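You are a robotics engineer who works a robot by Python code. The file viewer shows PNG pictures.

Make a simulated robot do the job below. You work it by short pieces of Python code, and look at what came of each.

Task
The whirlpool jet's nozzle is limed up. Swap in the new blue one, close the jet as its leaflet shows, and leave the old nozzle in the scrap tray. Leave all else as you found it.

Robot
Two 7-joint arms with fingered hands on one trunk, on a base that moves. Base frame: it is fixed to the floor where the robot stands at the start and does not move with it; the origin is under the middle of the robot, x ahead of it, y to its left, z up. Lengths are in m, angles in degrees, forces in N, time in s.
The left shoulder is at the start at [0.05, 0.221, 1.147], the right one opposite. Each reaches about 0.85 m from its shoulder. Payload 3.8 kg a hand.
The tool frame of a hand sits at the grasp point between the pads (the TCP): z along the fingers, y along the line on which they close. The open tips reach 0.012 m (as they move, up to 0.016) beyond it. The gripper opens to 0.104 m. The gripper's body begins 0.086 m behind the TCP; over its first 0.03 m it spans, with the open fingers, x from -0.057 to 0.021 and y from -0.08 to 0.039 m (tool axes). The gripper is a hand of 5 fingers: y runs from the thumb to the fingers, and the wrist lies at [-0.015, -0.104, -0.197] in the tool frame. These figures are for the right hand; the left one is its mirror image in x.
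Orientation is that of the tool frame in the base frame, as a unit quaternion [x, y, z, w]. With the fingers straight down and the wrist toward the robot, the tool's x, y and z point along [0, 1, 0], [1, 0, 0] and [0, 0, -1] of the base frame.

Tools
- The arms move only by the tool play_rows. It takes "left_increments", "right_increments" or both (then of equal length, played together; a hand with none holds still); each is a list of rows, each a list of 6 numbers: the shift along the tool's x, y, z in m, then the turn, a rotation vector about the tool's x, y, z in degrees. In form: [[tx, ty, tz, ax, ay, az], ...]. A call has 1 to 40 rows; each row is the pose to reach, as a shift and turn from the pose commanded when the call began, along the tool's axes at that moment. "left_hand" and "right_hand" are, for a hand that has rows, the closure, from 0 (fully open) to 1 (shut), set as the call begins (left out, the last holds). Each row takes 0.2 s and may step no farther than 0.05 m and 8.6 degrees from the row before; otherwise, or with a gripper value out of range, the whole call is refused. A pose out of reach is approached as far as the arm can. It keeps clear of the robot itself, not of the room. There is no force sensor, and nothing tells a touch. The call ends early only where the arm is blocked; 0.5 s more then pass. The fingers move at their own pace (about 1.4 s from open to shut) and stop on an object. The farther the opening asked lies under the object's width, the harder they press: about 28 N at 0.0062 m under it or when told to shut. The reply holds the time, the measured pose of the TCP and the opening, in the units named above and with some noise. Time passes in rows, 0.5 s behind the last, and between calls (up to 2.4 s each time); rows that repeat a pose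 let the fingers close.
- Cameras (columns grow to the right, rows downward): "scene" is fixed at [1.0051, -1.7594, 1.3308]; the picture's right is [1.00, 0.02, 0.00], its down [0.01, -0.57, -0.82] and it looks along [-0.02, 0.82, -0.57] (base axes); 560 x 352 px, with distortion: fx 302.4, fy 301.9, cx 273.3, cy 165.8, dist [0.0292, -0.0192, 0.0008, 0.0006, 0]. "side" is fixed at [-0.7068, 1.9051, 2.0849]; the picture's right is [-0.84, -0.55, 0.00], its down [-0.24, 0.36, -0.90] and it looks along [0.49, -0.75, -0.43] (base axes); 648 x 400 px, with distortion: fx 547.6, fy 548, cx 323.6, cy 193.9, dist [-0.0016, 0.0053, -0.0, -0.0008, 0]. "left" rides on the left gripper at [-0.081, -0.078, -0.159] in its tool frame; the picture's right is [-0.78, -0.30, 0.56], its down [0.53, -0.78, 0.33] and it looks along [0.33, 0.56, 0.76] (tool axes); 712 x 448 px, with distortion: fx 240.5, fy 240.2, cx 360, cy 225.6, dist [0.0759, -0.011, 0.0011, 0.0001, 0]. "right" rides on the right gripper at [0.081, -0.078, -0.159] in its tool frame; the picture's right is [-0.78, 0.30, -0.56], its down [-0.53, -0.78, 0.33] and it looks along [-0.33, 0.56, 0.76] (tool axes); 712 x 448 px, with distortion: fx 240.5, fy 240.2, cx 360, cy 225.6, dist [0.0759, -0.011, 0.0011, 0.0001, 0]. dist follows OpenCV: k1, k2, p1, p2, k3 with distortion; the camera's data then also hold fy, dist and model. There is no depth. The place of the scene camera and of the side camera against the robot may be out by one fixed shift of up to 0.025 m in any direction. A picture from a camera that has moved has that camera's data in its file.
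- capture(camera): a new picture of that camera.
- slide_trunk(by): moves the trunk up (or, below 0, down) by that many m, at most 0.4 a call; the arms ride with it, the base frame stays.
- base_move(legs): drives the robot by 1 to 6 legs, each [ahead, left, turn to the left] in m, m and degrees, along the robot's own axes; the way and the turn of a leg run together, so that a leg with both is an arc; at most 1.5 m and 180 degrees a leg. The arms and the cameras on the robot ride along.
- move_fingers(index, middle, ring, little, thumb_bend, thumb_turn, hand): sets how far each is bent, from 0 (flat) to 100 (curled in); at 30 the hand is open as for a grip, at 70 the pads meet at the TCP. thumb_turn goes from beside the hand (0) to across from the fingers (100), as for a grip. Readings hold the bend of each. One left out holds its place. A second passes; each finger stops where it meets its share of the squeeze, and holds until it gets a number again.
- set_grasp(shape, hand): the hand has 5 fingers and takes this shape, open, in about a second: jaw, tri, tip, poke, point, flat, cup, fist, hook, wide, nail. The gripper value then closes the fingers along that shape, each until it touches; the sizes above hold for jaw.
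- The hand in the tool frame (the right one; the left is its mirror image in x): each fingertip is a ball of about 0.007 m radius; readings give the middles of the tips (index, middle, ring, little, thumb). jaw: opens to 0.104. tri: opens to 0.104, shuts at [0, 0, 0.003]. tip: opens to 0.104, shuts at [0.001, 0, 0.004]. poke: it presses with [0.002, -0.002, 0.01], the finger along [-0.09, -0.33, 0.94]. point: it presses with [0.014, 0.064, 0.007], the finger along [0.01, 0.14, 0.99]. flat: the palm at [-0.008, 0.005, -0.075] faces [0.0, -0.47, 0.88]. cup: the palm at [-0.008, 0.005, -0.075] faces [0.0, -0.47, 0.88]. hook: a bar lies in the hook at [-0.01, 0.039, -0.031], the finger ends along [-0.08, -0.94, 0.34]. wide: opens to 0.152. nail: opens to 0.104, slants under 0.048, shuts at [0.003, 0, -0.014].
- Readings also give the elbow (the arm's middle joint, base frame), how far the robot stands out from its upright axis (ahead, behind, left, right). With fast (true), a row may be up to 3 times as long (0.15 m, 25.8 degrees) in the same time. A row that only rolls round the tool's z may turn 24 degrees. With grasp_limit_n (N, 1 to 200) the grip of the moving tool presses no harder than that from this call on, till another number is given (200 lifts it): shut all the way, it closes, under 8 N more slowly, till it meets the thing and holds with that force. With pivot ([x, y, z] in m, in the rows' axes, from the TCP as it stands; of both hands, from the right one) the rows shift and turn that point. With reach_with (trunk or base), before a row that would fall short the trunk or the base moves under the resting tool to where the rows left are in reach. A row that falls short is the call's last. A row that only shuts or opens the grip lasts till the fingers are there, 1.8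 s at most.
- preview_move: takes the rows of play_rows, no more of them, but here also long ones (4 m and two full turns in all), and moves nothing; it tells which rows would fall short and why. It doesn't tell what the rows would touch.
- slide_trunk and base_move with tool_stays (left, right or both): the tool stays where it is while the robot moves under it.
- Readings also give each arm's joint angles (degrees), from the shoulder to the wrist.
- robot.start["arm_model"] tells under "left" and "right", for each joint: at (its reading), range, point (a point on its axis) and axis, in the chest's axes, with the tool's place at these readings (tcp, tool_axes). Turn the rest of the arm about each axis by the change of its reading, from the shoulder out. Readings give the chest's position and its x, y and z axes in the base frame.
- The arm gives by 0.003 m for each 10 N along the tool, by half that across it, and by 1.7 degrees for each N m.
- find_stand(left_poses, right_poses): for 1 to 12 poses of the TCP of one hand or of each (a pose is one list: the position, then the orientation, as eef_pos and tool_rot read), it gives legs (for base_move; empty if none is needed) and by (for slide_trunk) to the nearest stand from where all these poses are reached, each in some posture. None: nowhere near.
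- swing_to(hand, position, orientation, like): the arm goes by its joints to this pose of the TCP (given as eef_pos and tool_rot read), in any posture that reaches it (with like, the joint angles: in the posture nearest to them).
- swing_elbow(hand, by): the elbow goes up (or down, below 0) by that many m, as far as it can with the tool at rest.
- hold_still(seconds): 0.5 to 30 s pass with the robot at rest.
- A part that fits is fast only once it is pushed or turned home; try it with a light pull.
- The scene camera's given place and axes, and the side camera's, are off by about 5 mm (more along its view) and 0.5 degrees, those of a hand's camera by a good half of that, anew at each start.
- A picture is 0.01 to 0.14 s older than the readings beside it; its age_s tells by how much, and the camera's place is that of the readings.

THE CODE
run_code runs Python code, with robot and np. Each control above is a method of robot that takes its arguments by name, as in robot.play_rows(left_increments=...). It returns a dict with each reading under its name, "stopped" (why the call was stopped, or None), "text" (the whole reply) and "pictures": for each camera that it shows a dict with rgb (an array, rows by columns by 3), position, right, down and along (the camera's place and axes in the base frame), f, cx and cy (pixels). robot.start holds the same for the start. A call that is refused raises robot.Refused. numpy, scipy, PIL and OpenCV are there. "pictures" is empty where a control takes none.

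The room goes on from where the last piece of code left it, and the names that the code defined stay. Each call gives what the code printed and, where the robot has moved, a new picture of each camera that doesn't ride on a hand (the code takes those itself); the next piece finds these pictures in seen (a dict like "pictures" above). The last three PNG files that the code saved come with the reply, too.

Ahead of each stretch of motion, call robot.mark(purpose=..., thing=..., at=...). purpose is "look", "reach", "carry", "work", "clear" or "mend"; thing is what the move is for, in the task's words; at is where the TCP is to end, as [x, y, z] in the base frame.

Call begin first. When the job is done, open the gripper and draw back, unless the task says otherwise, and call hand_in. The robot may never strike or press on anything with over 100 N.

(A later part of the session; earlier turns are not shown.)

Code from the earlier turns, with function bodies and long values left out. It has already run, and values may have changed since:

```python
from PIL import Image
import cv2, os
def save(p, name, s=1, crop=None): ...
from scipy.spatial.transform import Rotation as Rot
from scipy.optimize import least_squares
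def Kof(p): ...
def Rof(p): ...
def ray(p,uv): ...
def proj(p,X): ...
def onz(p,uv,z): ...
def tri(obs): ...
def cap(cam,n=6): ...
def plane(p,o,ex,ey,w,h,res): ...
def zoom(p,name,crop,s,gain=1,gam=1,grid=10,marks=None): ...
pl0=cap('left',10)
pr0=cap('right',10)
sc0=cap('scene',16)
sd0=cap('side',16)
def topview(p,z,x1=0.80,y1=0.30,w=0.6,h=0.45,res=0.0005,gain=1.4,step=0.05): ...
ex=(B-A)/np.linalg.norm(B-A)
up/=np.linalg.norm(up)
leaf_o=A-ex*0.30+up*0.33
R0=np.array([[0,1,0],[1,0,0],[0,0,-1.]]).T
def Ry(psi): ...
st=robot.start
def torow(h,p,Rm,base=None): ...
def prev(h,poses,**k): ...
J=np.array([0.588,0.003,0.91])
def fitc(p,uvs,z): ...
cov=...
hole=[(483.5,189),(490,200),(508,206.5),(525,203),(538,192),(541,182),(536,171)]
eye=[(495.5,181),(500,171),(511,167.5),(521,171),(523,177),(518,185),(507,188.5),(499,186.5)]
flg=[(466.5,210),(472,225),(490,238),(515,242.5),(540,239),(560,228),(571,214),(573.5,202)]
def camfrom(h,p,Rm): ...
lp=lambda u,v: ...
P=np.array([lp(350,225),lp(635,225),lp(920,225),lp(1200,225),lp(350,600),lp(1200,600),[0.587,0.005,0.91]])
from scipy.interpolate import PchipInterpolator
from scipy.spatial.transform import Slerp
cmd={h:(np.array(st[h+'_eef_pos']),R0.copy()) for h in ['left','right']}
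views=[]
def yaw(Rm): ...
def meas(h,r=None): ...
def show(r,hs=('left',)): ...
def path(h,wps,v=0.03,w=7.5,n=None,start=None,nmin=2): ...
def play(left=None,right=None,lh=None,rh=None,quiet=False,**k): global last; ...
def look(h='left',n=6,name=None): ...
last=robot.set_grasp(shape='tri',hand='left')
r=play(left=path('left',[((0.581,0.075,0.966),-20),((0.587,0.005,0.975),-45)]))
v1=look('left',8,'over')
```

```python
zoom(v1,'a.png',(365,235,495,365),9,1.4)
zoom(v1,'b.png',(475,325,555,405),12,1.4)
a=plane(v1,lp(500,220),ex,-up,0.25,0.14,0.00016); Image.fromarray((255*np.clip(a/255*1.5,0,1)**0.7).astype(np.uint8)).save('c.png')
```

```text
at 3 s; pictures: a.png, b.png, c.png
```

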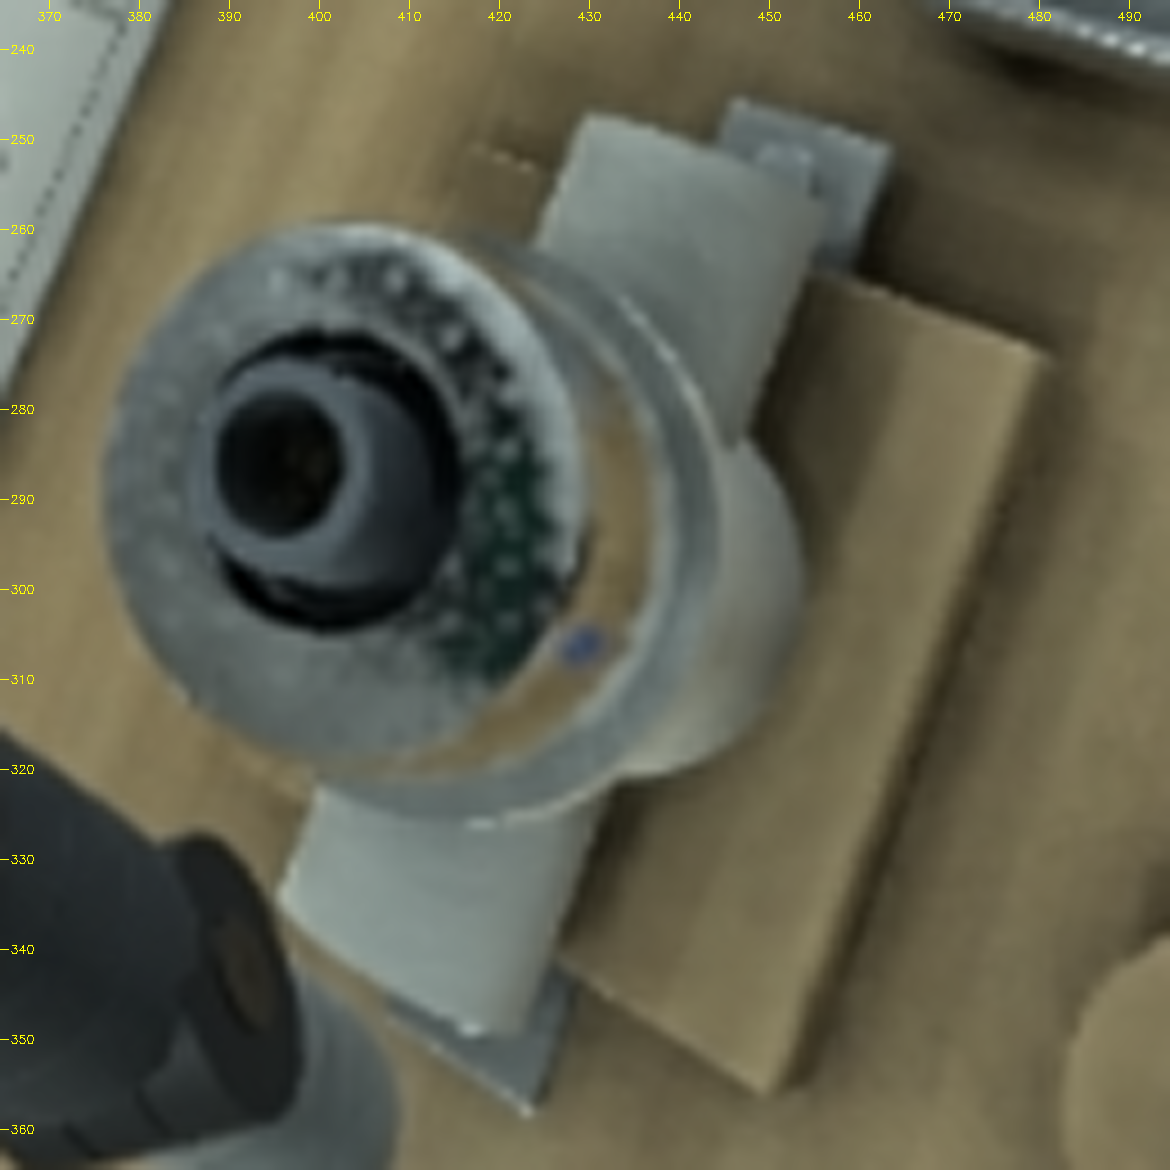

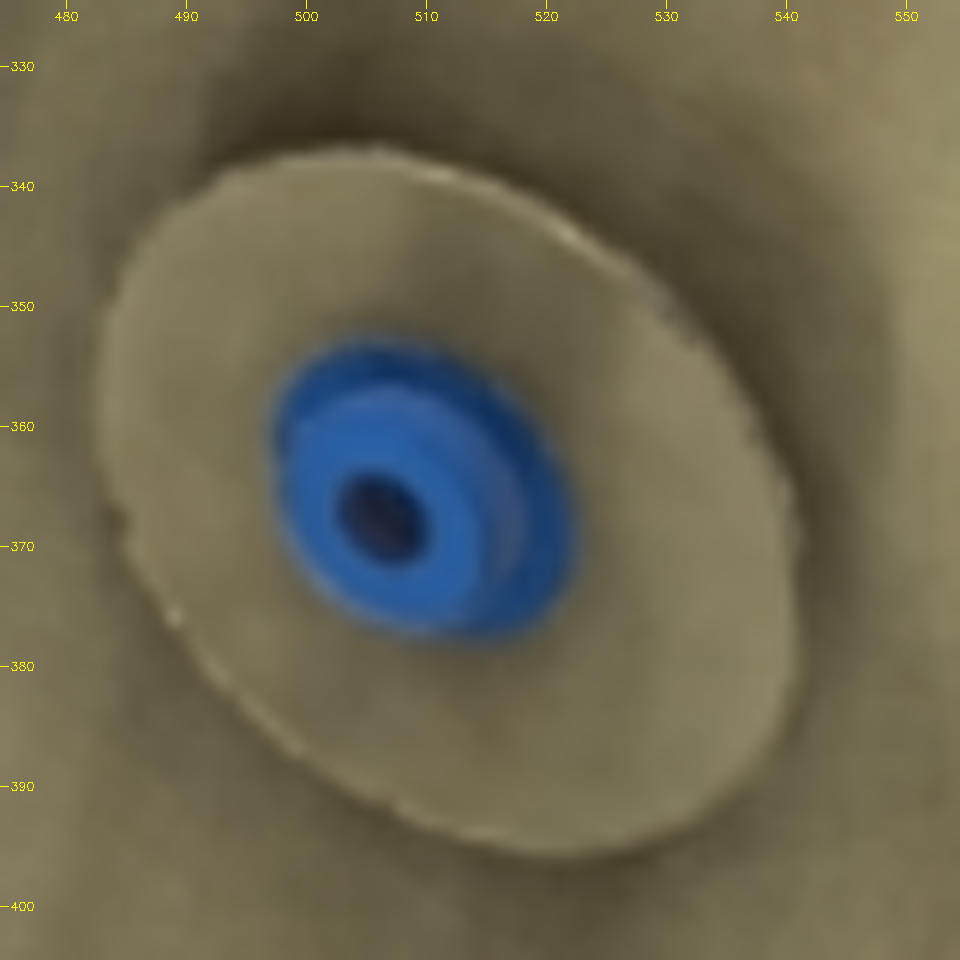

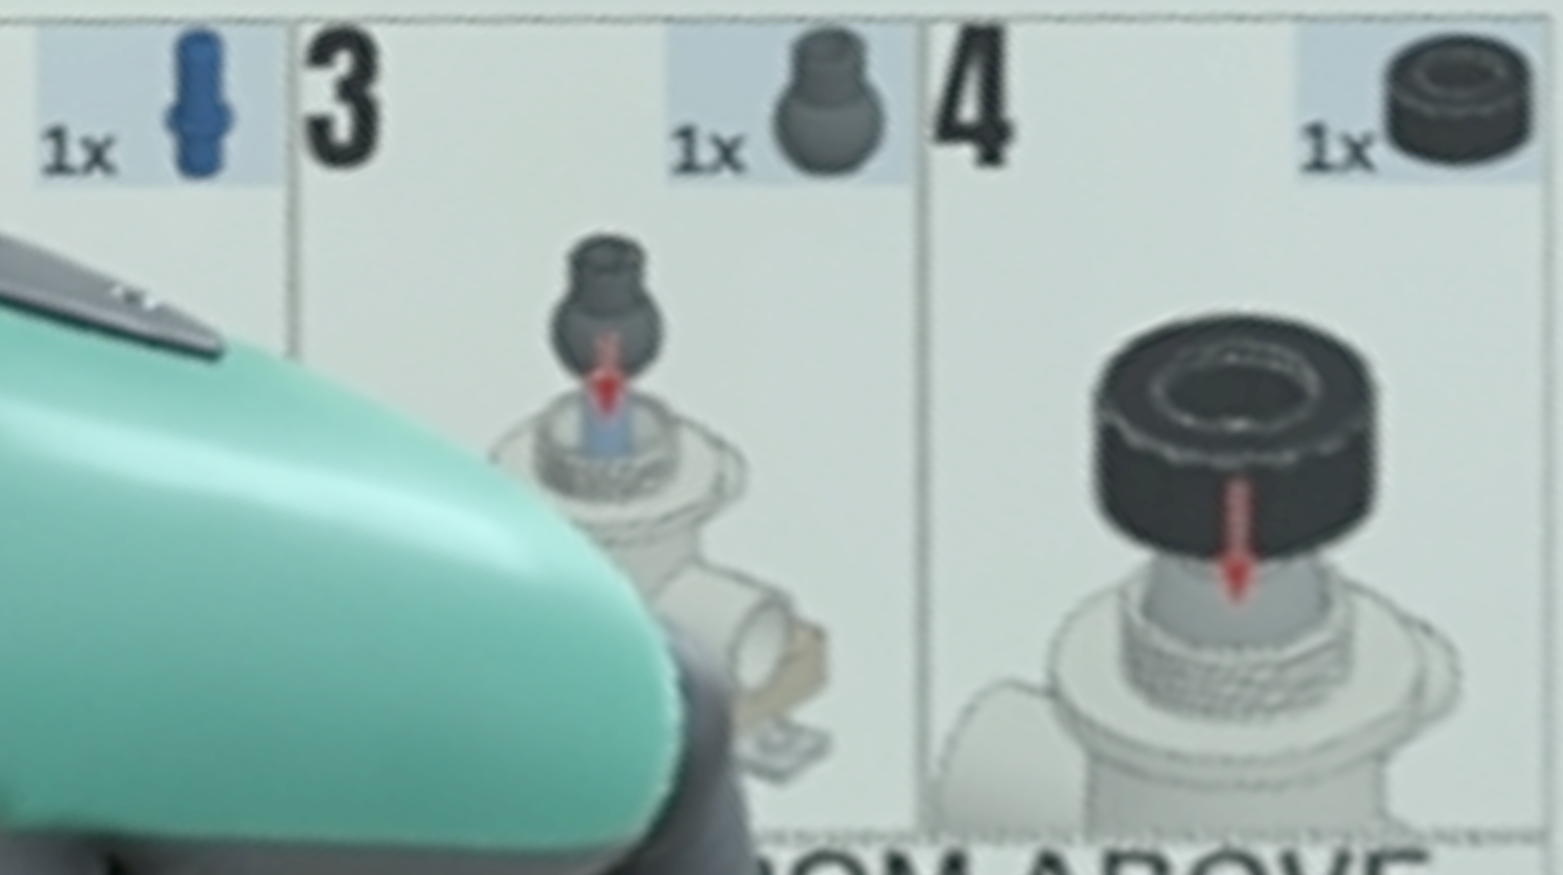

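```python
delta={'left':np.zeros(6),'right':np.zeros(6)}
def corr(p,d=None):
    d=delta[p['hand']] if d is None else d
    M=Rof(p); M2=Rot.from_rotvec(d[3:]).as_matrix()@M
    q=dict(p); q['position']=np.array(p['position'])+M.T@d[:3]; q['right'],q['down'],q['along']=M2; return q
# mask of the hand in its own camera (generous)
def handmask(h):
    m=np.zeros((448,712),np.uint8)
    poly=np.array([(0,285),(115,285),(215,205),(280,172),(320,175),(375,195),(385,240),(385,300),(420,335),(420,385),(380,385),(280,335),(225,420),(220,448),(0,448)])
    if h=='right': poly=np.c_[712-poly[:,0],poly[:,1]]
    cv2.fillPoly(m,[poly.astype(np.int32)],1); return m
HM={h:handmask(h) for h in ('left','right')}
def patch(p,X,e1,e2,half,res):
    g=np.arange(-half,half+1)*res; gx,gy=np.meshgrid(g,g)
    W=X+gx[...,None]*e1+gy[...,None]*e2
    uv=proj(corr(p),W.reshape(-1,3)).reshape(len(g),len(g),2).astype(np.float32)
    if uv[...,0].min()<1 or uv[...,0].max()>710 or uv[...,1].min()<1 or uv[...,1].max()>446: return None
    if HM[p['hand']][uv[...,1].astype(int),uv[...,0].astype(int)].any(): return None
    if 'gray' not in p: p['gray']=p['f32'].mean(2).astype(np.float32)
    return cv2.GaussianBlur(cv2.remap(p['gray'],uv[...,0],uv[...,1],cv2.INTER_CUBIC),(0,0),1.2)
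def match(pa,pb,X,e1,e2,res=0.0005,half=18,sr=12,thr=0.93):
    A=patch(pa,X,e1,e2,half,res); B=patch(pb,X,e1,e2,half+sr,res)
    if A is None or B is None: return None
    gx=cv2.Sobel(A,cv2.CV_32F,1,0)/8; gy=cv2.Sobel(A,cv2.CV_32F,0,1)/8
    ev=np.linalg.eigvalsh([[np.mean(gx*gx),np.mean(gx*gy)],[np.mean(gx*gy),np.mean(gy*gy)]])
    if ev[0]<1.0 or ev[0]/ev[1]<0.2: return None
    c=cv2.matchTemplate(B,A,cv2.TM_CCOEFF_NORMED); j,i=np.unravel_index(c.argmax(),c.shape)
    if c.max()<thr or min(i,j)==0 or max(i,j)==2*sr: return None
    g=np.array([c[j,i+1]-c[j,i-1],c[j+1,i]-c[j-1,i]])/2
    hxy=(c[j+1,i+1]-c[j+1,i-1]-c[j-1,i+1]+c[j-1,i-1])/4
    H=np.array([[c[j,i+1]+c[j,i-1]-2*c[j,i],hxy],[hxy,c[j+1,i]+c[j-1,i]-2*c[j,i]]])
    d=np.clip(-np.linalg.solve(H,g),-1,1)
    return proj(corr(pb),X+(i-sr+d[0])*res*e1+(j-sr+d[1])*res*e2)[0]
LM={}  # name -> {'X':..., 'obs':{view index: uv}}
def leafmatch():
    for k in [k for k in LM if k[0]=='L']: del LM[k]
    for u in range(-300,1230,45):
        for v in range(150,990,45):
            X=lp(u,v); 
            vis=[i for i,p in enumerate(views) if not p.get('skip') and patch(p,X,ex,-up,18,0.0005) is not None]
            if len(vis)<2: continue
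            vis.sort(key=lambda i:(views[i]['hand']!='left',np.linalg.norm(X-views[i]['position'])))
            a=vis[0]; obs={a:proj(corr(views[a]),X)[0]}
            for b in vis[1:]:
                m=match(views[a],views[b],X,ex,-up)
                if m is not None: obs[b]=m
            if len(obs)>1: LM[('L',u,v)]={'X':X,'obs':obs}
    print('leaf landmarks',sum(k[0]=='L' for k in LM))
leafmatch()
def addpt(name,obs):
    o=LM.get(('P',name),{'obs':{}})['obs']; o.update({i:np.array(u,float) for i,u in obs.items()})
    LM[('P',name)]={'X':tri([(corr(views[i]),u) for i,u in o.items()])[0],'obs':o}
def blob(p,uv,r,dark=True):
    g=p['f32'].mean(2) ; u0,v0=int(round(uv[0])),int(round(uv[1]))
    a=cv2.resize(g[v0-r:v0+r+1,u0-r:u0+r+1],None,fx=8,fy=8,interpolation=cv2.INTER_CUBIC)
    c=a.shape[0]//2; lo=a[c-8:c+8,c-8:c+8].mean()
    return a,lo
addpt('noz',{0:(556.6,336.2),2:(506.4,367.8)})
addpt('eye',{0:(509.4,178),2:(395.5,286)})
addpt('b_nr',{0:(619.5,241),2:(480.3,274)})
addpt('b_nl',{0:(491,286.5),2:(449.7,356)})
addpt('t_nr',{0:(620.3,204.8),2:(463.5,251),1:(47,64.5)})
addpt('t_fr',{2:(446,245.3),1:(73.5,55.5)})
addpt('t_nl',{0:(457.5,270),2:(423.5,358.5)})
from scipy.sparse import lil_matrix
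def BA(verbose=True):
    keys=list(LM); nv=len(views)
    O={i:[(n,LM[k]['obs'][i],0.3 if k[0]=='L' else 0.4) for n,k in enumerate(keys) if i in LM[k]['obs']] for i in range(nv)}
    O={i:(np.array([o[0] for o in v]),np.array([o[1] for o in v]),np.array([o[2] for o in v])) for i,v in O.items() if v}
    def res(x):
        d={'left':x[:6],'right':x[6:12]}; e=x[12:12+6*nv].reshape(nv,6); X=x[12+6*nv:].reshape(-1,3); r=[]
        for i,(idx,uv,sg) in O.items():
            r.append(((proj(corr(views[i],d[views[i]['hand']]+e[i]),X[idx])-uv)/sg[:,None]).ravel())
        r.append(x[:12]/np.tile([.002,.002,.003,.005,.005,.005],2))
        r.append((e/np.array([.0002]*3+[.0007]*3)).ravel())
        return np.concatenate(r)
    x0=np.r_[delta['left'],delta['right'],np.zeros(6*nv),np.array([LM[k]['X'] for k in keys]).ravel()]
    m=len(res(x0)); S=lil_matrix((m,len(x0)),dtype=int); row=0
    for i,(idx,uv,sg) in O.items():
        for n in idx:
            S[row:row+2,:12]=1; S[row:row+2,12+6*i:18+6*i]=1; S[row:row+2,12+6*nv+3*n:15+6*nv+3*n]=1; row+=2
    for j in range(12+6*nv): S[row+j,j]=1
    from scipy.optimize._numdiff import approx_derivative,group_columns
    S=S.tocsr(); grp=group_columns(S); x=x0.copy()
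    for it in range(10):
        r=res(x); w=np.ones(m); w[:row]=1/np.sqrt(1+(r[:row]/1.5)**2)
        Jm=approx_derivative(res,x,method='2-point',abs_step=1e-7,sparsity=(S,grp)); Jm=Jm.multiply(w[:,None]).tocsr()
        H=(Jm.T@Jm).toarray(); x=x-np.linalg.solve(H,Jm.T@(r*w))
    C=np.linalg.inv(H); sd=np.sqrt(np.diag(C)); r=res(x)
    delta['left']=x[:6]; delta['right']=x[6:12]
    for n,k in enumerate(keys): LM[k]['X']=x[12+6*nv+3*n:15+6*nv+3*n]; LM[k]['sd']=sd[12+6*nv+3*n:15+6*nv+3*n]
    if verbose:
        print('rms',np.sqrt(np.mean(r[:row]**2)),'med',np.median(abs(r[:row])))
        for h,o in (('left',0),('right',6)): print(h,(x[o:o+3]*1000).round(2),np.degrees(x[o+3:o+6]).round(2),'sd',(sd[o:o+3]*1000).round(2),np.degrees(sd[o+3:o+6]).round(2))
        for k in keys:
            if k[0]=='P': print(k[1],LM[k]['X'],(LM[k]['sd']*1000).round(1))
    return x[12:12+6*nv].reshape(nv,6)
BA()
```

```text
leaf landmarks 11
rms 0.40514329089233775 med 0.12016090237736421
left [-1.58  1.62  1.23] [-0.09  0.13 -0.14] sd [1.29 1.29 1.7 ] [0.23 0.17 0.22]
right [ 0.49 -1.28  1.82] [-0.04 -0.09 -0.16] sd [1.82 1.7  2.06] [0.26 0.26 0.23]
noz [0.4982 0.0411 0.8486] [1.  0.6 4.5]
eye [0.5858 0.0084 0.9225] [2.2 0.9 3.6]
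b_nr [ 0.5424 -0.037   0.819 ] [1.5 1.3 4.9]
b_nl [0.5489 0.0594 0.8266] [1.8 1.  6. ]
t_nr [ 0.5709 -0.0626  0.8023] [1.6 1.1 3.5]
t_fr [ 0.5941 -0.0644  0.8031] [1.8 1.2 3.6]
t_nl [0.5812 0.0803 0.8064] [2.6 1.5 7.4]
at 3 s; pictures: none, as the robot has not moved
```

```python
ims=[]
for i in (0,2):
    p=corr(views[i]); a=plane(p,lp(-300,150),ex,-up,0.55,0.31,0.0005); ims.append(a)
a=np.concatenate(ims,0); Image.fromarray(np.clip(a*1.5,0,255).astype(np.uint8)).save('a.png')
print([k for k in LM if k[0]=='L'])
ims=[topview(corr(views[i]),0.803,x1=0.75,y1=0.2,w=0.45,h=0.35,res=0.0006,gain=1.6) for i in (0,2)]
Image.fromarray(np.concatenate(ims,1)).save('b.png')
```

```text
[('L', 1005, 825), ('L', 1095, 780), ('L', 1095, 870), ('L', 1140, 735), ('L', 1140, 780), ('L', 1140, 825), ('L', 1140, 870), ('L', 1140, 960), ('L', 1185, 780), ('L', 1185, 870), ('L', 1185, 960)]
at 3 s; pictures: a.png, b.png
```

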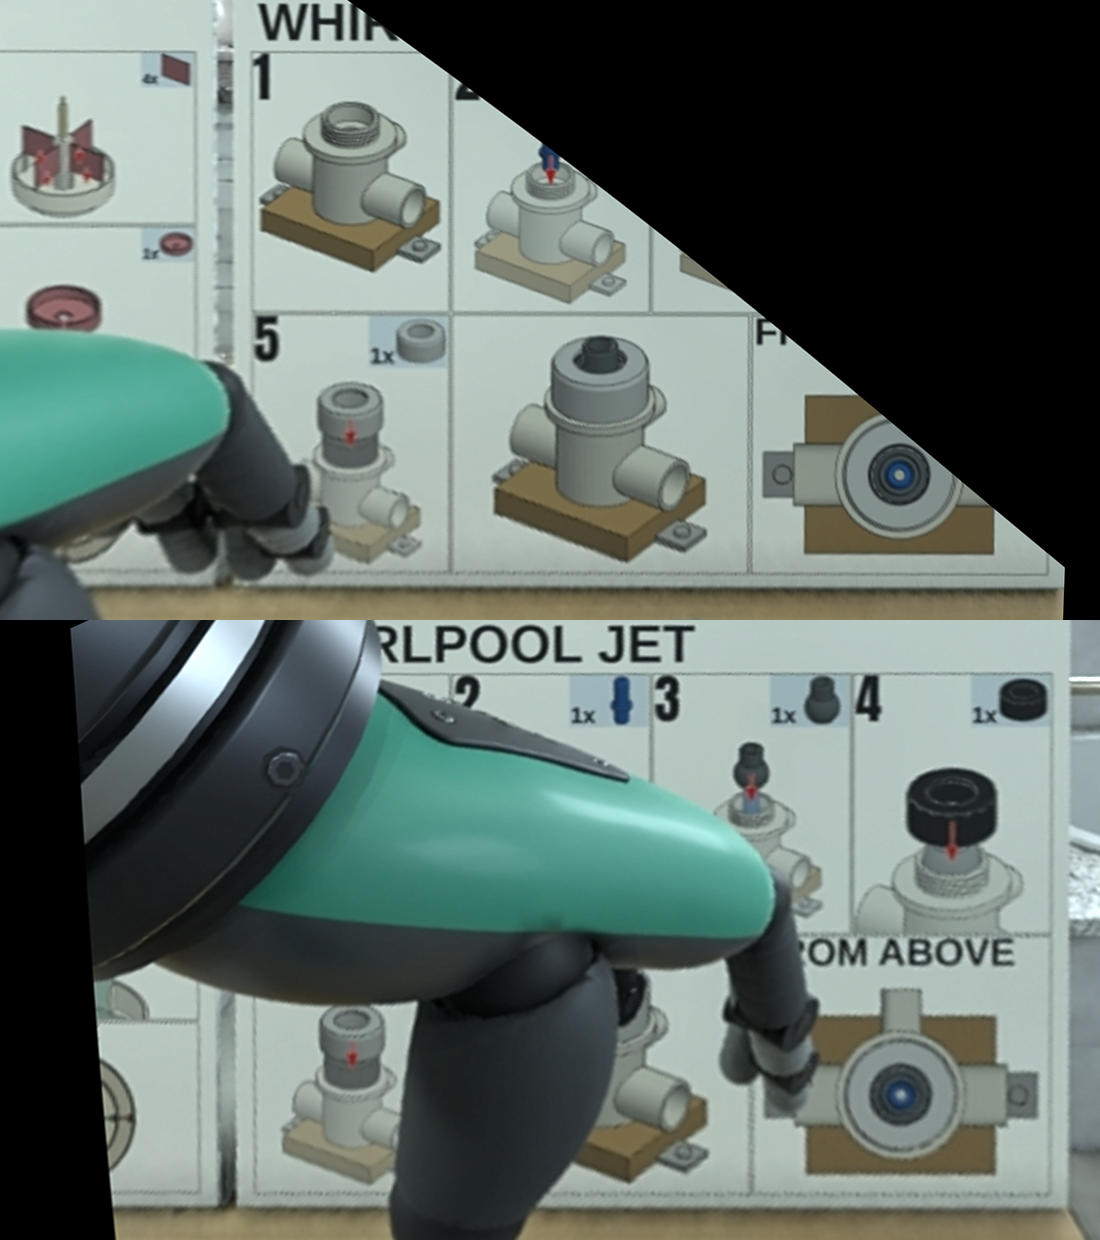

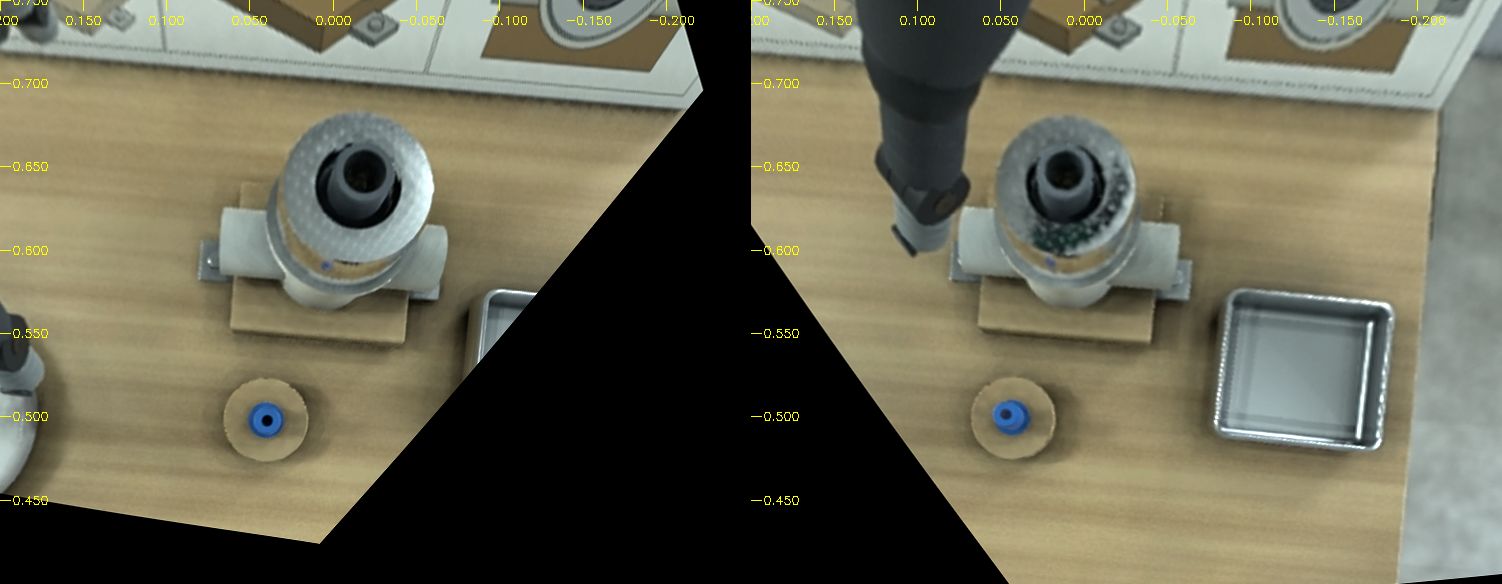

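```python
r=play(left=path('left',[((0.586,0.008,0.94),-12),((0.586,0.008,0.907),0)],v=0.02),lh=0.2)
v2=look('left',8,'cover')
zoom(v2,'a.png',(0,0,712,448),2,1.4,grid=50)
zoom(v2,'b.png',(320,210,480,360),8,1.4)
```

```text
t 5.0 stopped None chest [0.0105, -0.0004, 1.1524]
left [0.5866 0.0074 0.9075] yaw -0.1 err mm [ 0.6 -0.6  0.5] rot err [-0.16 -0.   -0.08] open 0.0836 bend [38.0, 38.0, 95.0, 96.0, 38.0, 98.0]
   joints [59.4, 11.9, -48.6, 91.1, 18.7, -91.7, 47.5] elbow [0.2879, 0.2603, 0.9808]
   tips [[-0.0076, 0.0484, 0.0044], [0.0084, 0.0494, 0.0043], [0.0243, -0.0073, -0.0547], [0.0357, -0.0076, -0.0615], [0.0007, -0.0492, 0.003]]
at 5 s; pictures: scene, side, a.png, b.png
```

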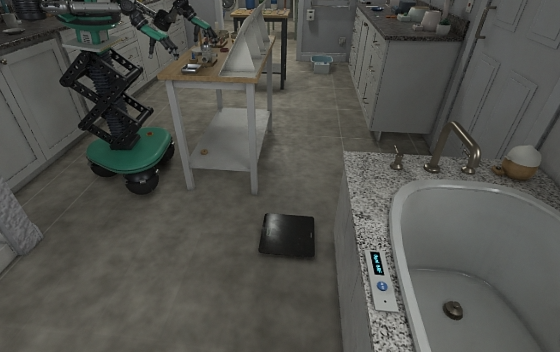

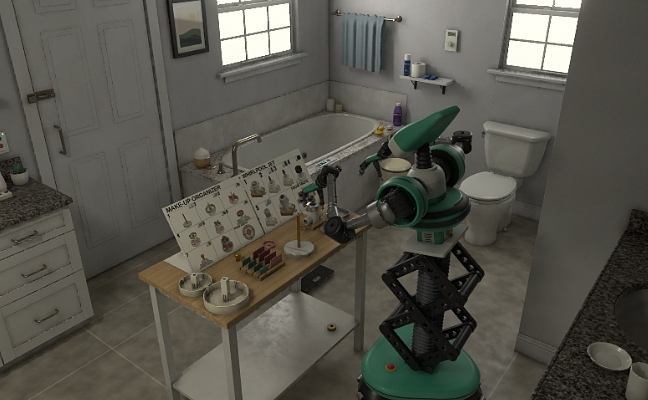

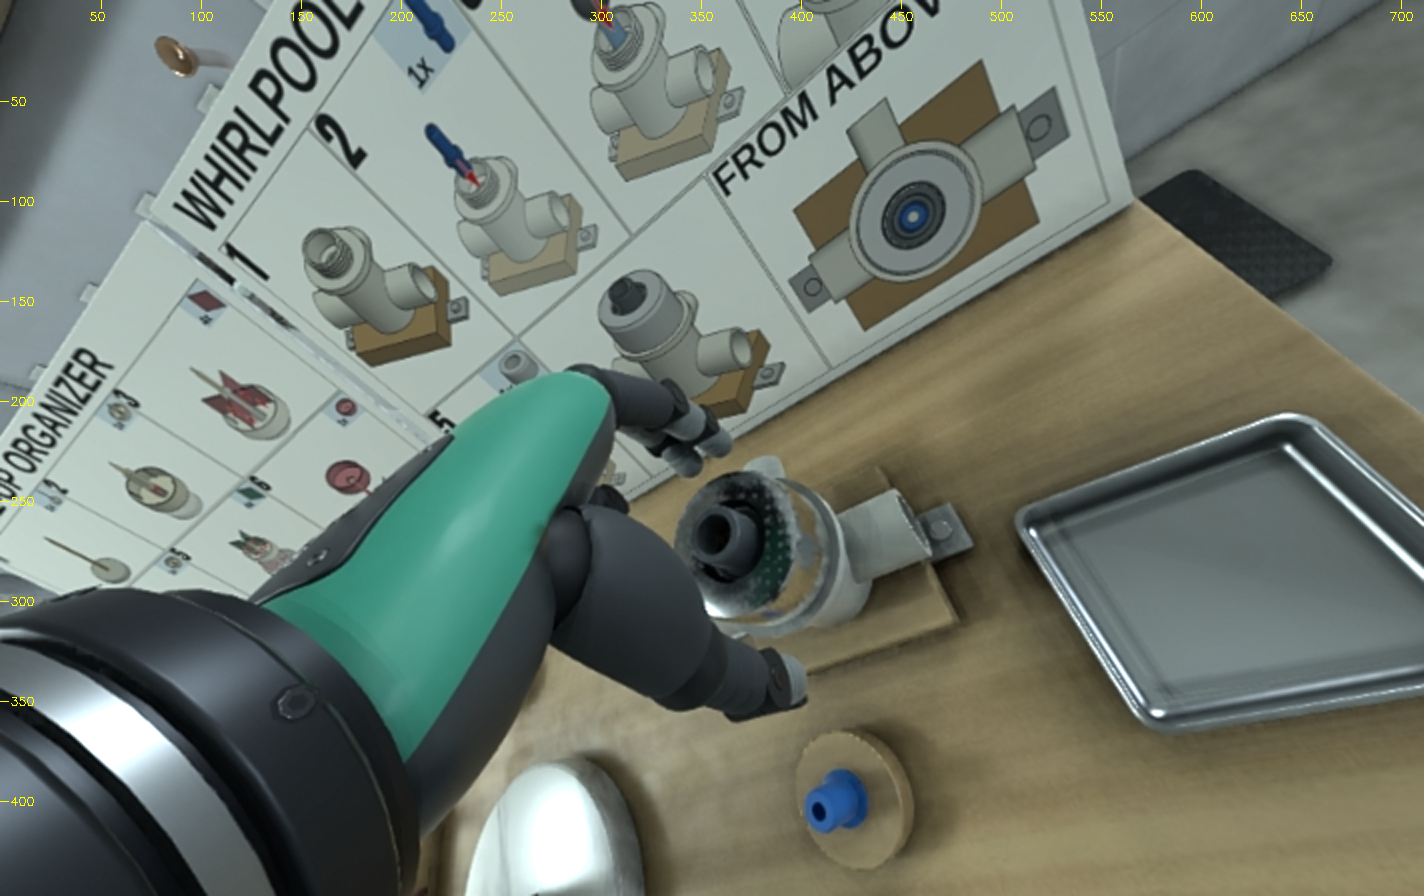

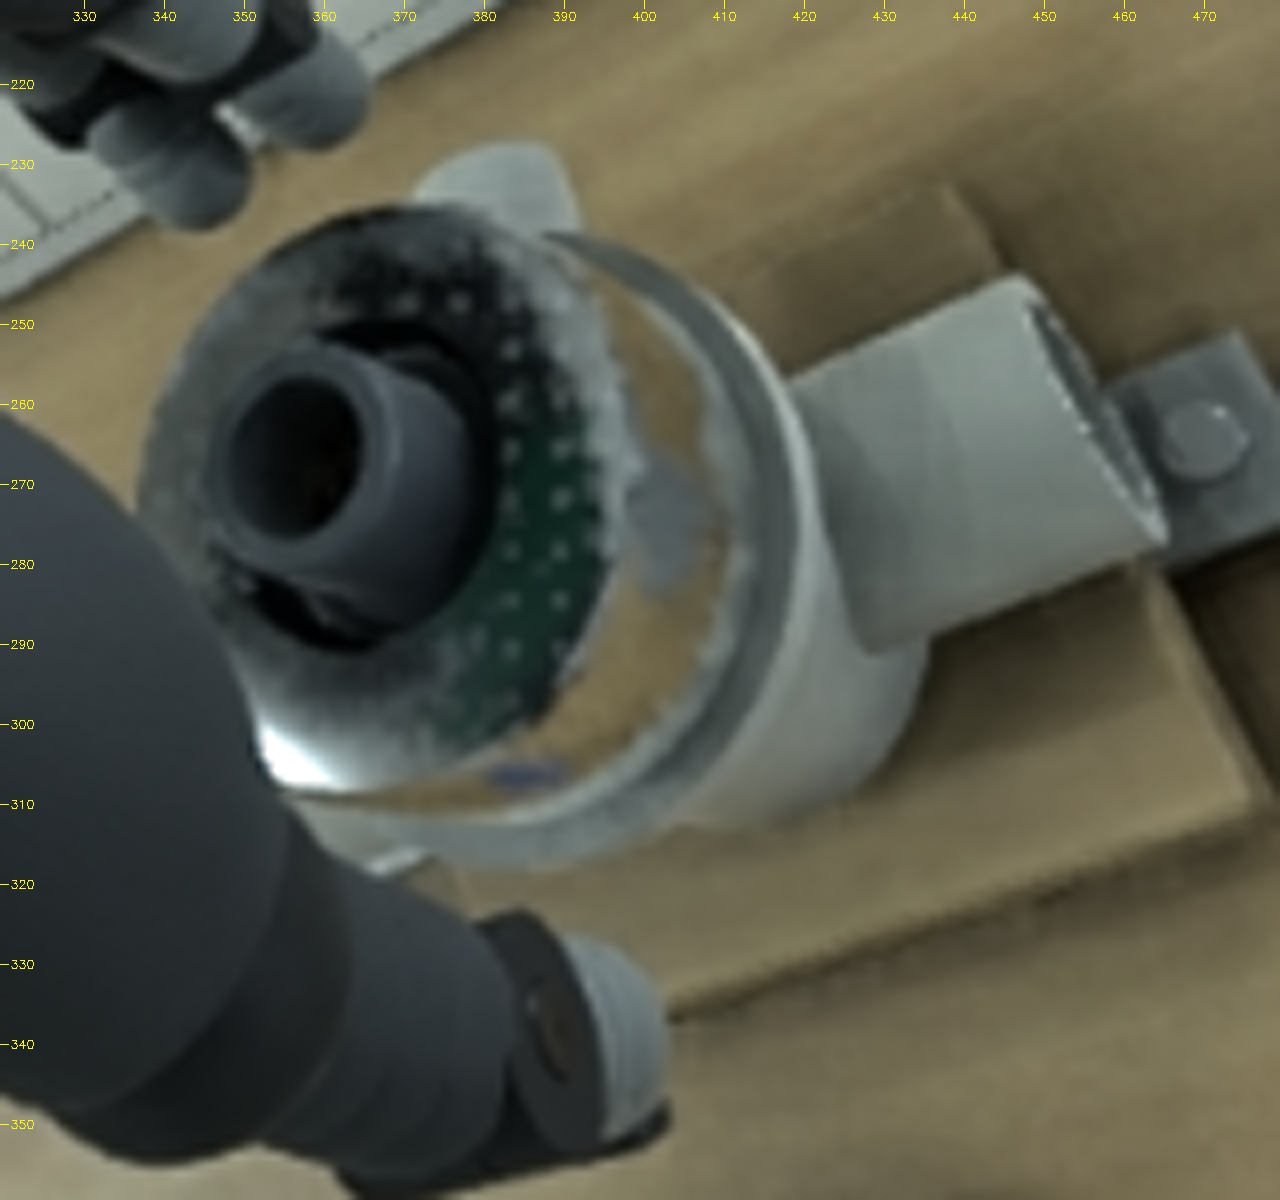

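```python
zoom(v2,'a.png',(390,355,470,440),11,1.4)
zoom(v2,'b.png',(420,220,500,330),9,1.4)
addpt('eye',{3:(356.3,266.5)})
addpt('noz',{3:(409,405.3)})
leafmatch(); BA()
p=corr(v2); T,Q=meas('left')
print(proj(p,T+np.array(last['left_fingertips'])@Q.T))
```

```text
leaf landmarks 100
rms 0.29432208395722326 med 0.11036300547649111
left [-2.21 -0.15  2.62] [-0.38 -0.3  -0.74] sd [1.17 0.84 1.53] [0.12 0.1  0.13]
right [1.03 0.09 2.62] [ 0.19 -0.17 -0.29] sd [1.57 1.49 1.87] [0.24 0.22 0.2 ]
noz [0.4994 0.0404 0.8466] [0.5 0.6 2.2]
eye [0.5884 0.006  0.9192] [0.6 0.6 2. ]
b_nr [ 0.5433 -0.0396  0.8149] [0.9 1.  3.8]
b_nl [0.5516 0.0581 0.8221] [1.1 0.7 4.7]
t_nr [ 0.571  -0.065   0.8007] [0.7 0.7 2.2]
t_fr [ 0.594  -0.0673  0.8022] [0.9 0.8 2.4]
t_nl [0.5848 0.0792 0.8001] [1.9 1.2 6.1]
[[356.3303 222.6735]
 [342.8304 231.2947]
 [290.7331 286.3041]
 [269.478  294.1511]
 [389.2647 338.3823]]
at 5 s; pictures: a.png, b.png
```

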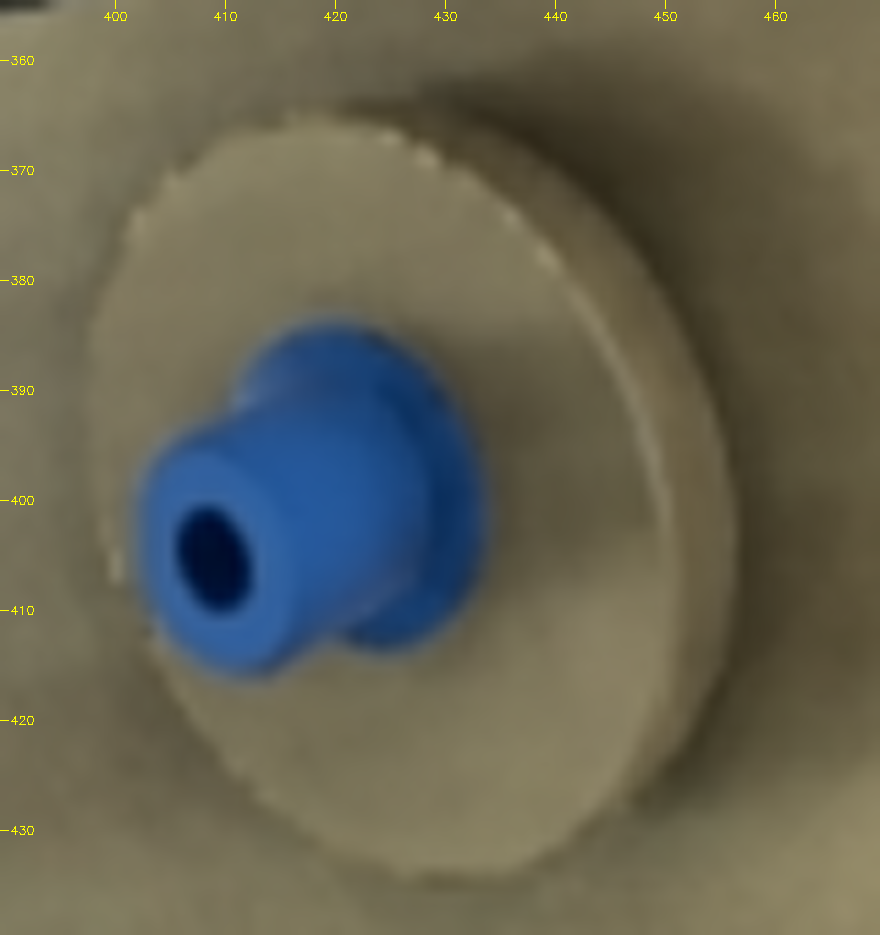

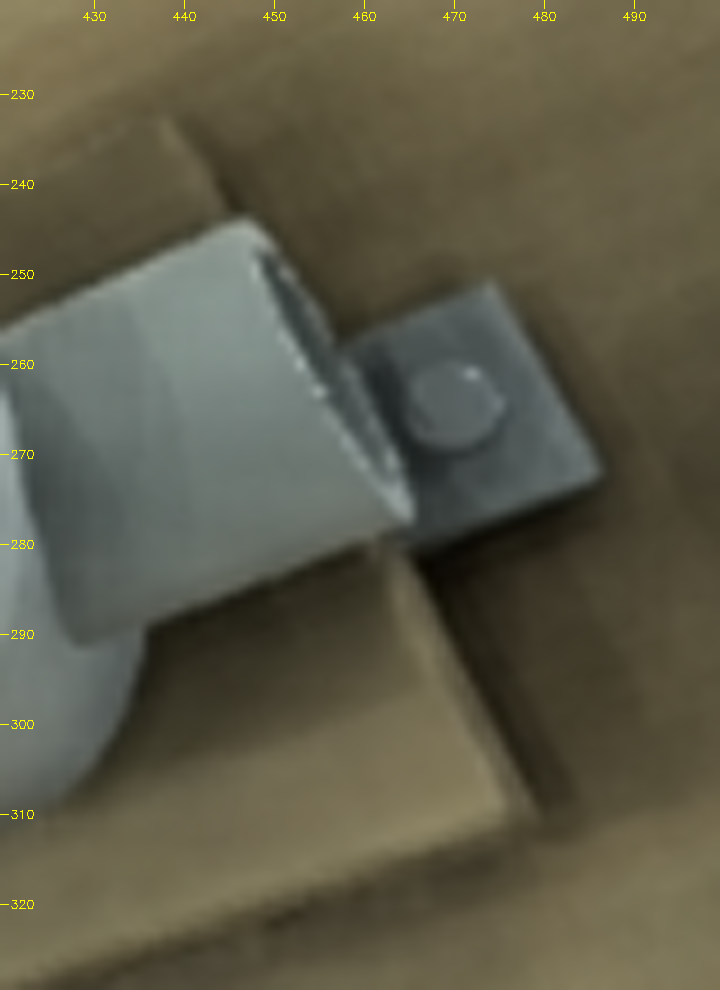

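```python
addpt('t_nr',{3:(486.3,272)}); addpt('t_fr',{3:(474.3,250.7)}); addpt('b_nr',{3:(476,310)})
BA()
def fitcirc(obs,x0,fix=None):
    def res(x):
        if fix is not None: x=np.array([f if f is not None else a for a,f in zip(x,fix)])
        r=[]
        for p,uvs in obs:
            q=corr(p)
            for uv in uvs: r.append(np.linalg.norm(onz(q,uv,x[2])[:2]-x[:2])-x[3])
        return np.array(r)*1000
    s=least_squares(res,x0,loss='soft_l1',f_scale=0.3); x=s.x
    if fix is not None: x=np.array([f if f is not None else a for a,f in zip(x,fix)])
    return x,np.std(s.fun).round(2)
def circ(c,z,r,n=90):
    a=np.linspace(0,2*np.pi,n,endpoint=False); return np.c_[c[0]+r*np.cos(a),c[1]+r*np.sin(a),np.full(n,z)]
cov1=[(376,288),(380,273),(390,262.5),(403,259.5),(415,263),(425,273),(429.5,288),(427,302),(418,313),(405,318.7),(392,316.5),(381,305)]
cov2=[(336.7,272),(340,258),(350,244),(362,236.5),(372,235.2),(385,241),(394,254),(397.5,270),(394,288),(386,300),(373,307),(360,308.5)]
print('cover',fitcirc([(pl0,cov),(v1,cov1),(v2,cov2)],[.588,.006,.905,.028]))
hole1=[(389,277),(395,272.3),(402,271),(410,274.5),(415.5,283),(415,294),(409,302),(401,304.7),(393,302.3),(388,295)]
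hole2=[(359,251),(367,249.3),(375,252),(381,261),(382,271),(378,283),(370,289),(362,290.8),(353,287)]
print('hole',fitcirc([(pl0,hole),(v1,hole1),(v2,hole2)],[.588,.006,.905,.016]))
flg1=[(425,263),(434,268),(441,278),(444.5,291),(443.5,304),(437,317),(428,324),(418,326.2),(406,324.5)]
flg2=[(390,238.5),(400,241.5),(410,249),(417,261),(419.5,275),(417,292),(409,306),(398,314.5),(385,318),(375,316.8)]
print('flange',fitcirc([(pl0,flg),(v1,flg1),(v2,flg2)],[.588,.006,.88,.033]))
```

```text
rms 0.2779807937227328 med 0.09918839692566905
left [-2.   -0.14  2.61] [-0.4  -0.31 -0.76] sd [1.16 0.84 1.52] [0.12 0.1  0.13]
right [0.96 0.13 2.14] [ 0.21 -0.15 -0.31] sd [1.57 1.47 1.83] [0.23 0.22 0.19]
noz [0.4993 0.0401 0.8468] [0.5 0.6 2.2]
eye [0.5883 0.0057 0.9192] [0.6 0.6 2. ]
b_nr [ 0.5427 -0.0394  0.8159] [0.6 0.6 2.3]
b_nl [0.5513 0.0578 0.8226] [1.1 0.7 4.7]
t_nr [ 0.5705 -0.0649  0.8014] [0.7 0.6 2.2]
t_fr [ 0.5933 -0.0673  0.8029] [0.8 0.7 2.3]
t_nl [0.5844 0.0787 0.801 ] [1.8 1.2 6. ]
cover (array([0.588 , 0.006 , 0.9074, 0.0286]), np.float64(0.58))
hole (array([0.5885, 0.0058, 0.9081, 0.0162]), np.float64(0.43))
flange (array([0.5889, 0.0061, 0.8779, 0.0343]), np.float64(0.45))
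at 5 s; pictures: none, as the robot has not moved
```

```python
AX=np.array([0.5884,0.0059])
P3=lambda xy,z: np.array([xy[0],xy[1],z])
robot.mark(purpose='reach',thing="the jet's chrome cover",at=[0.5884,0.0059,0.897])
r=play(left=path('left',[(P3(AX,0.897),0)],n=2),lh=0.3,quiet=True)
r=play(left=[cmd['left']],lh=1.0)
g1=look('left',4,'cover grip'); g1['skip']=True
zoom(g1,'a.png',(300,200,480,360),6,1.4)
```

```text
t 7.5 stopped None chest [0.0111, -0.0003, 1.1524]
left [0.5906 0.0047 0.8964] yaw -0.2 err mm [ 2.2 -1.2 -0.6] rot err [ 0.    0.   -0.24] open 0.0463 bend [51.0, 50.0, 100.0, 100.0, 55.0, 100.0]
   joints [58.9, 11.6, -49.2, 89.9, 18.0, -90.2, 47.6] elbow [0.2878, 0.2536, 0.9775]
   tips [[-0.0089, 0.0322, 0.0038], [0.0093, 0.0332, 0.0036], [0.0255, -0.0067, -0.062], [0.0361, -0.0071, -0.0667], [-0.0004, -0.035, 0.0031]]
at 7 s; pictures: scene, side, a.png
```

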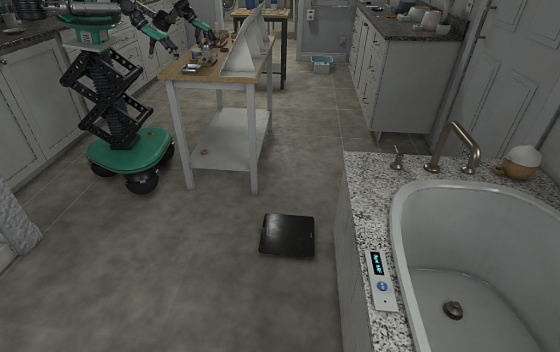

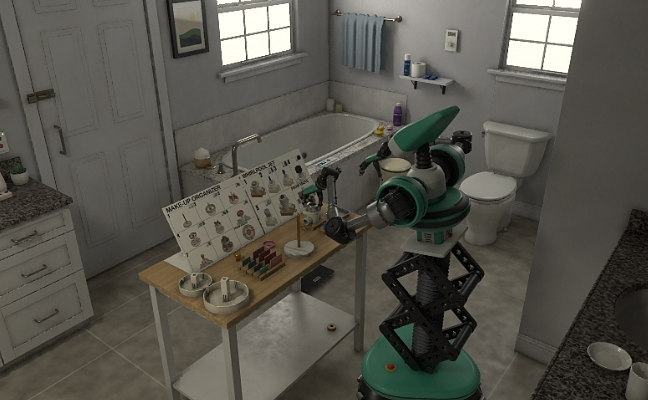

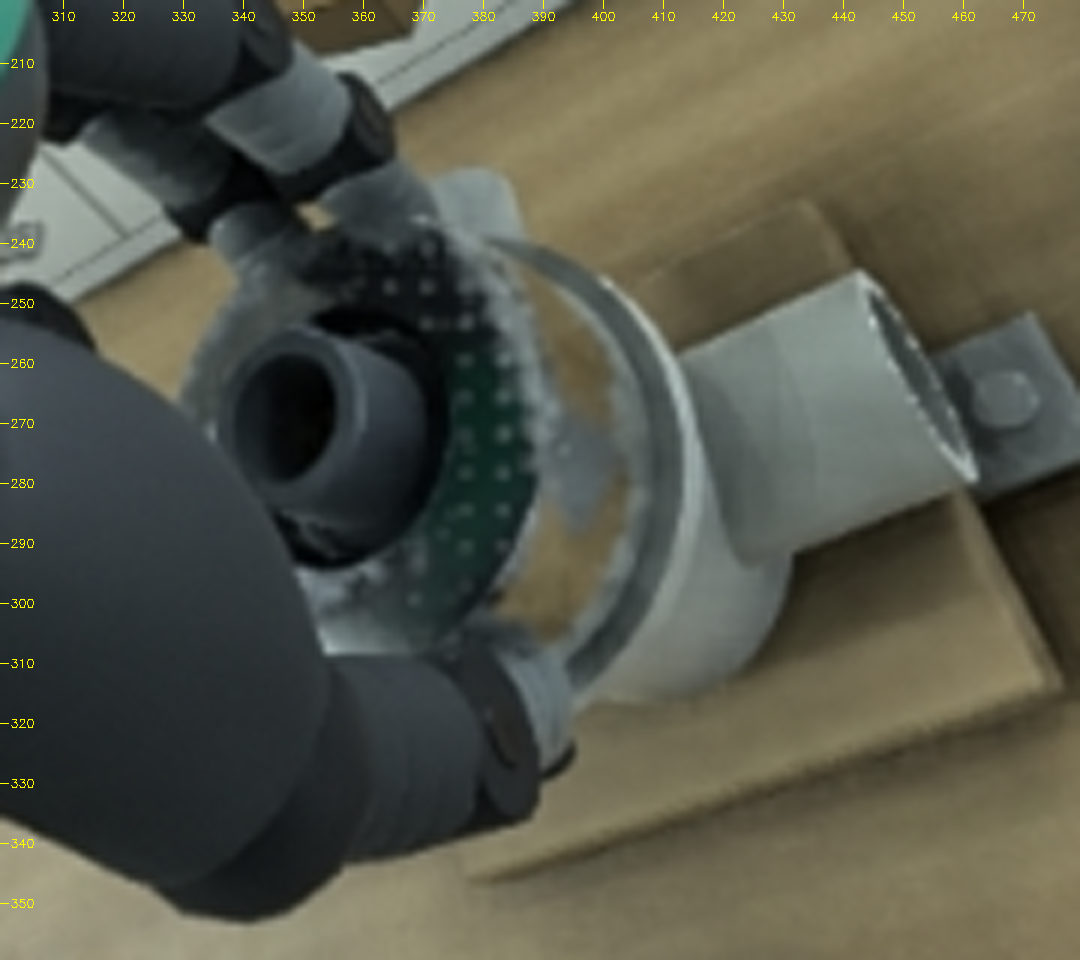

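```python
def tipc(h,r=None):
    r=r or last; t=np.array(r[h+'_fingertips'])[[0,1,4]]
    A=np.c_[2*t[:,:2],np.ones(3)]; s=np.linalg.solve(A,(t[:,:2]**2).sum(1)); T,Q=meas(h,r)
    return T+Q@np.array([s[0],s[1],t[:,2].mean()]),np.sqrt(s[2]+s[0]**2+s[1]**2)
print(tipc('left'))
robot.mark(purpose='work',thing="pull the chrome cover off the jet",at=[0.5895,0.0053,0.955])
xy=(0.5895,0.0053)
r=play(left=[(P3(xy,z),Ry(0)) for z in (0.900,0.904,0.909,0.915,0.923,0.934,0.946,0.955)])
g=look('left',6,'cover lifted'); 
zoom(g,'a.png',(300,200,500,380),6,1.4)
zoom(cap('scene',8),'b.png',(175,15,235,75),12,1.4)
```

```text
(array([0.5901, 0.0067, 0.8929]), np.float64(0.03453000293277303))
t 9.5 stopped None chest [0.0105, -0.0003, 1.1524]
left [0.5908 0.0033 0.9543] yaw -0.2 err mm [ 1.3 -2.  -0.7] rot err [ 0.    0.   -0.24] open 0.0447 bend [52.0, 51.0, 100.0, 100.0, 55.0, 100.0]
   joints [66.9, 12.0, -50.0, 90.3, 24.4, -95.4, 48.7] elbow [0.3091, 0.2614, 1.0149]
   tips [[-0.0087, 0.0301, 0.0036], [0.0089, 0.0316, 0.0041], [0.0249, -0.0051, -0.0652], [0.0366, -0.0065, -0.0711], [-0.0002, -0.0363, 0.0037]]
at 10 s; pictures: scene, side, a.png, b.png
```

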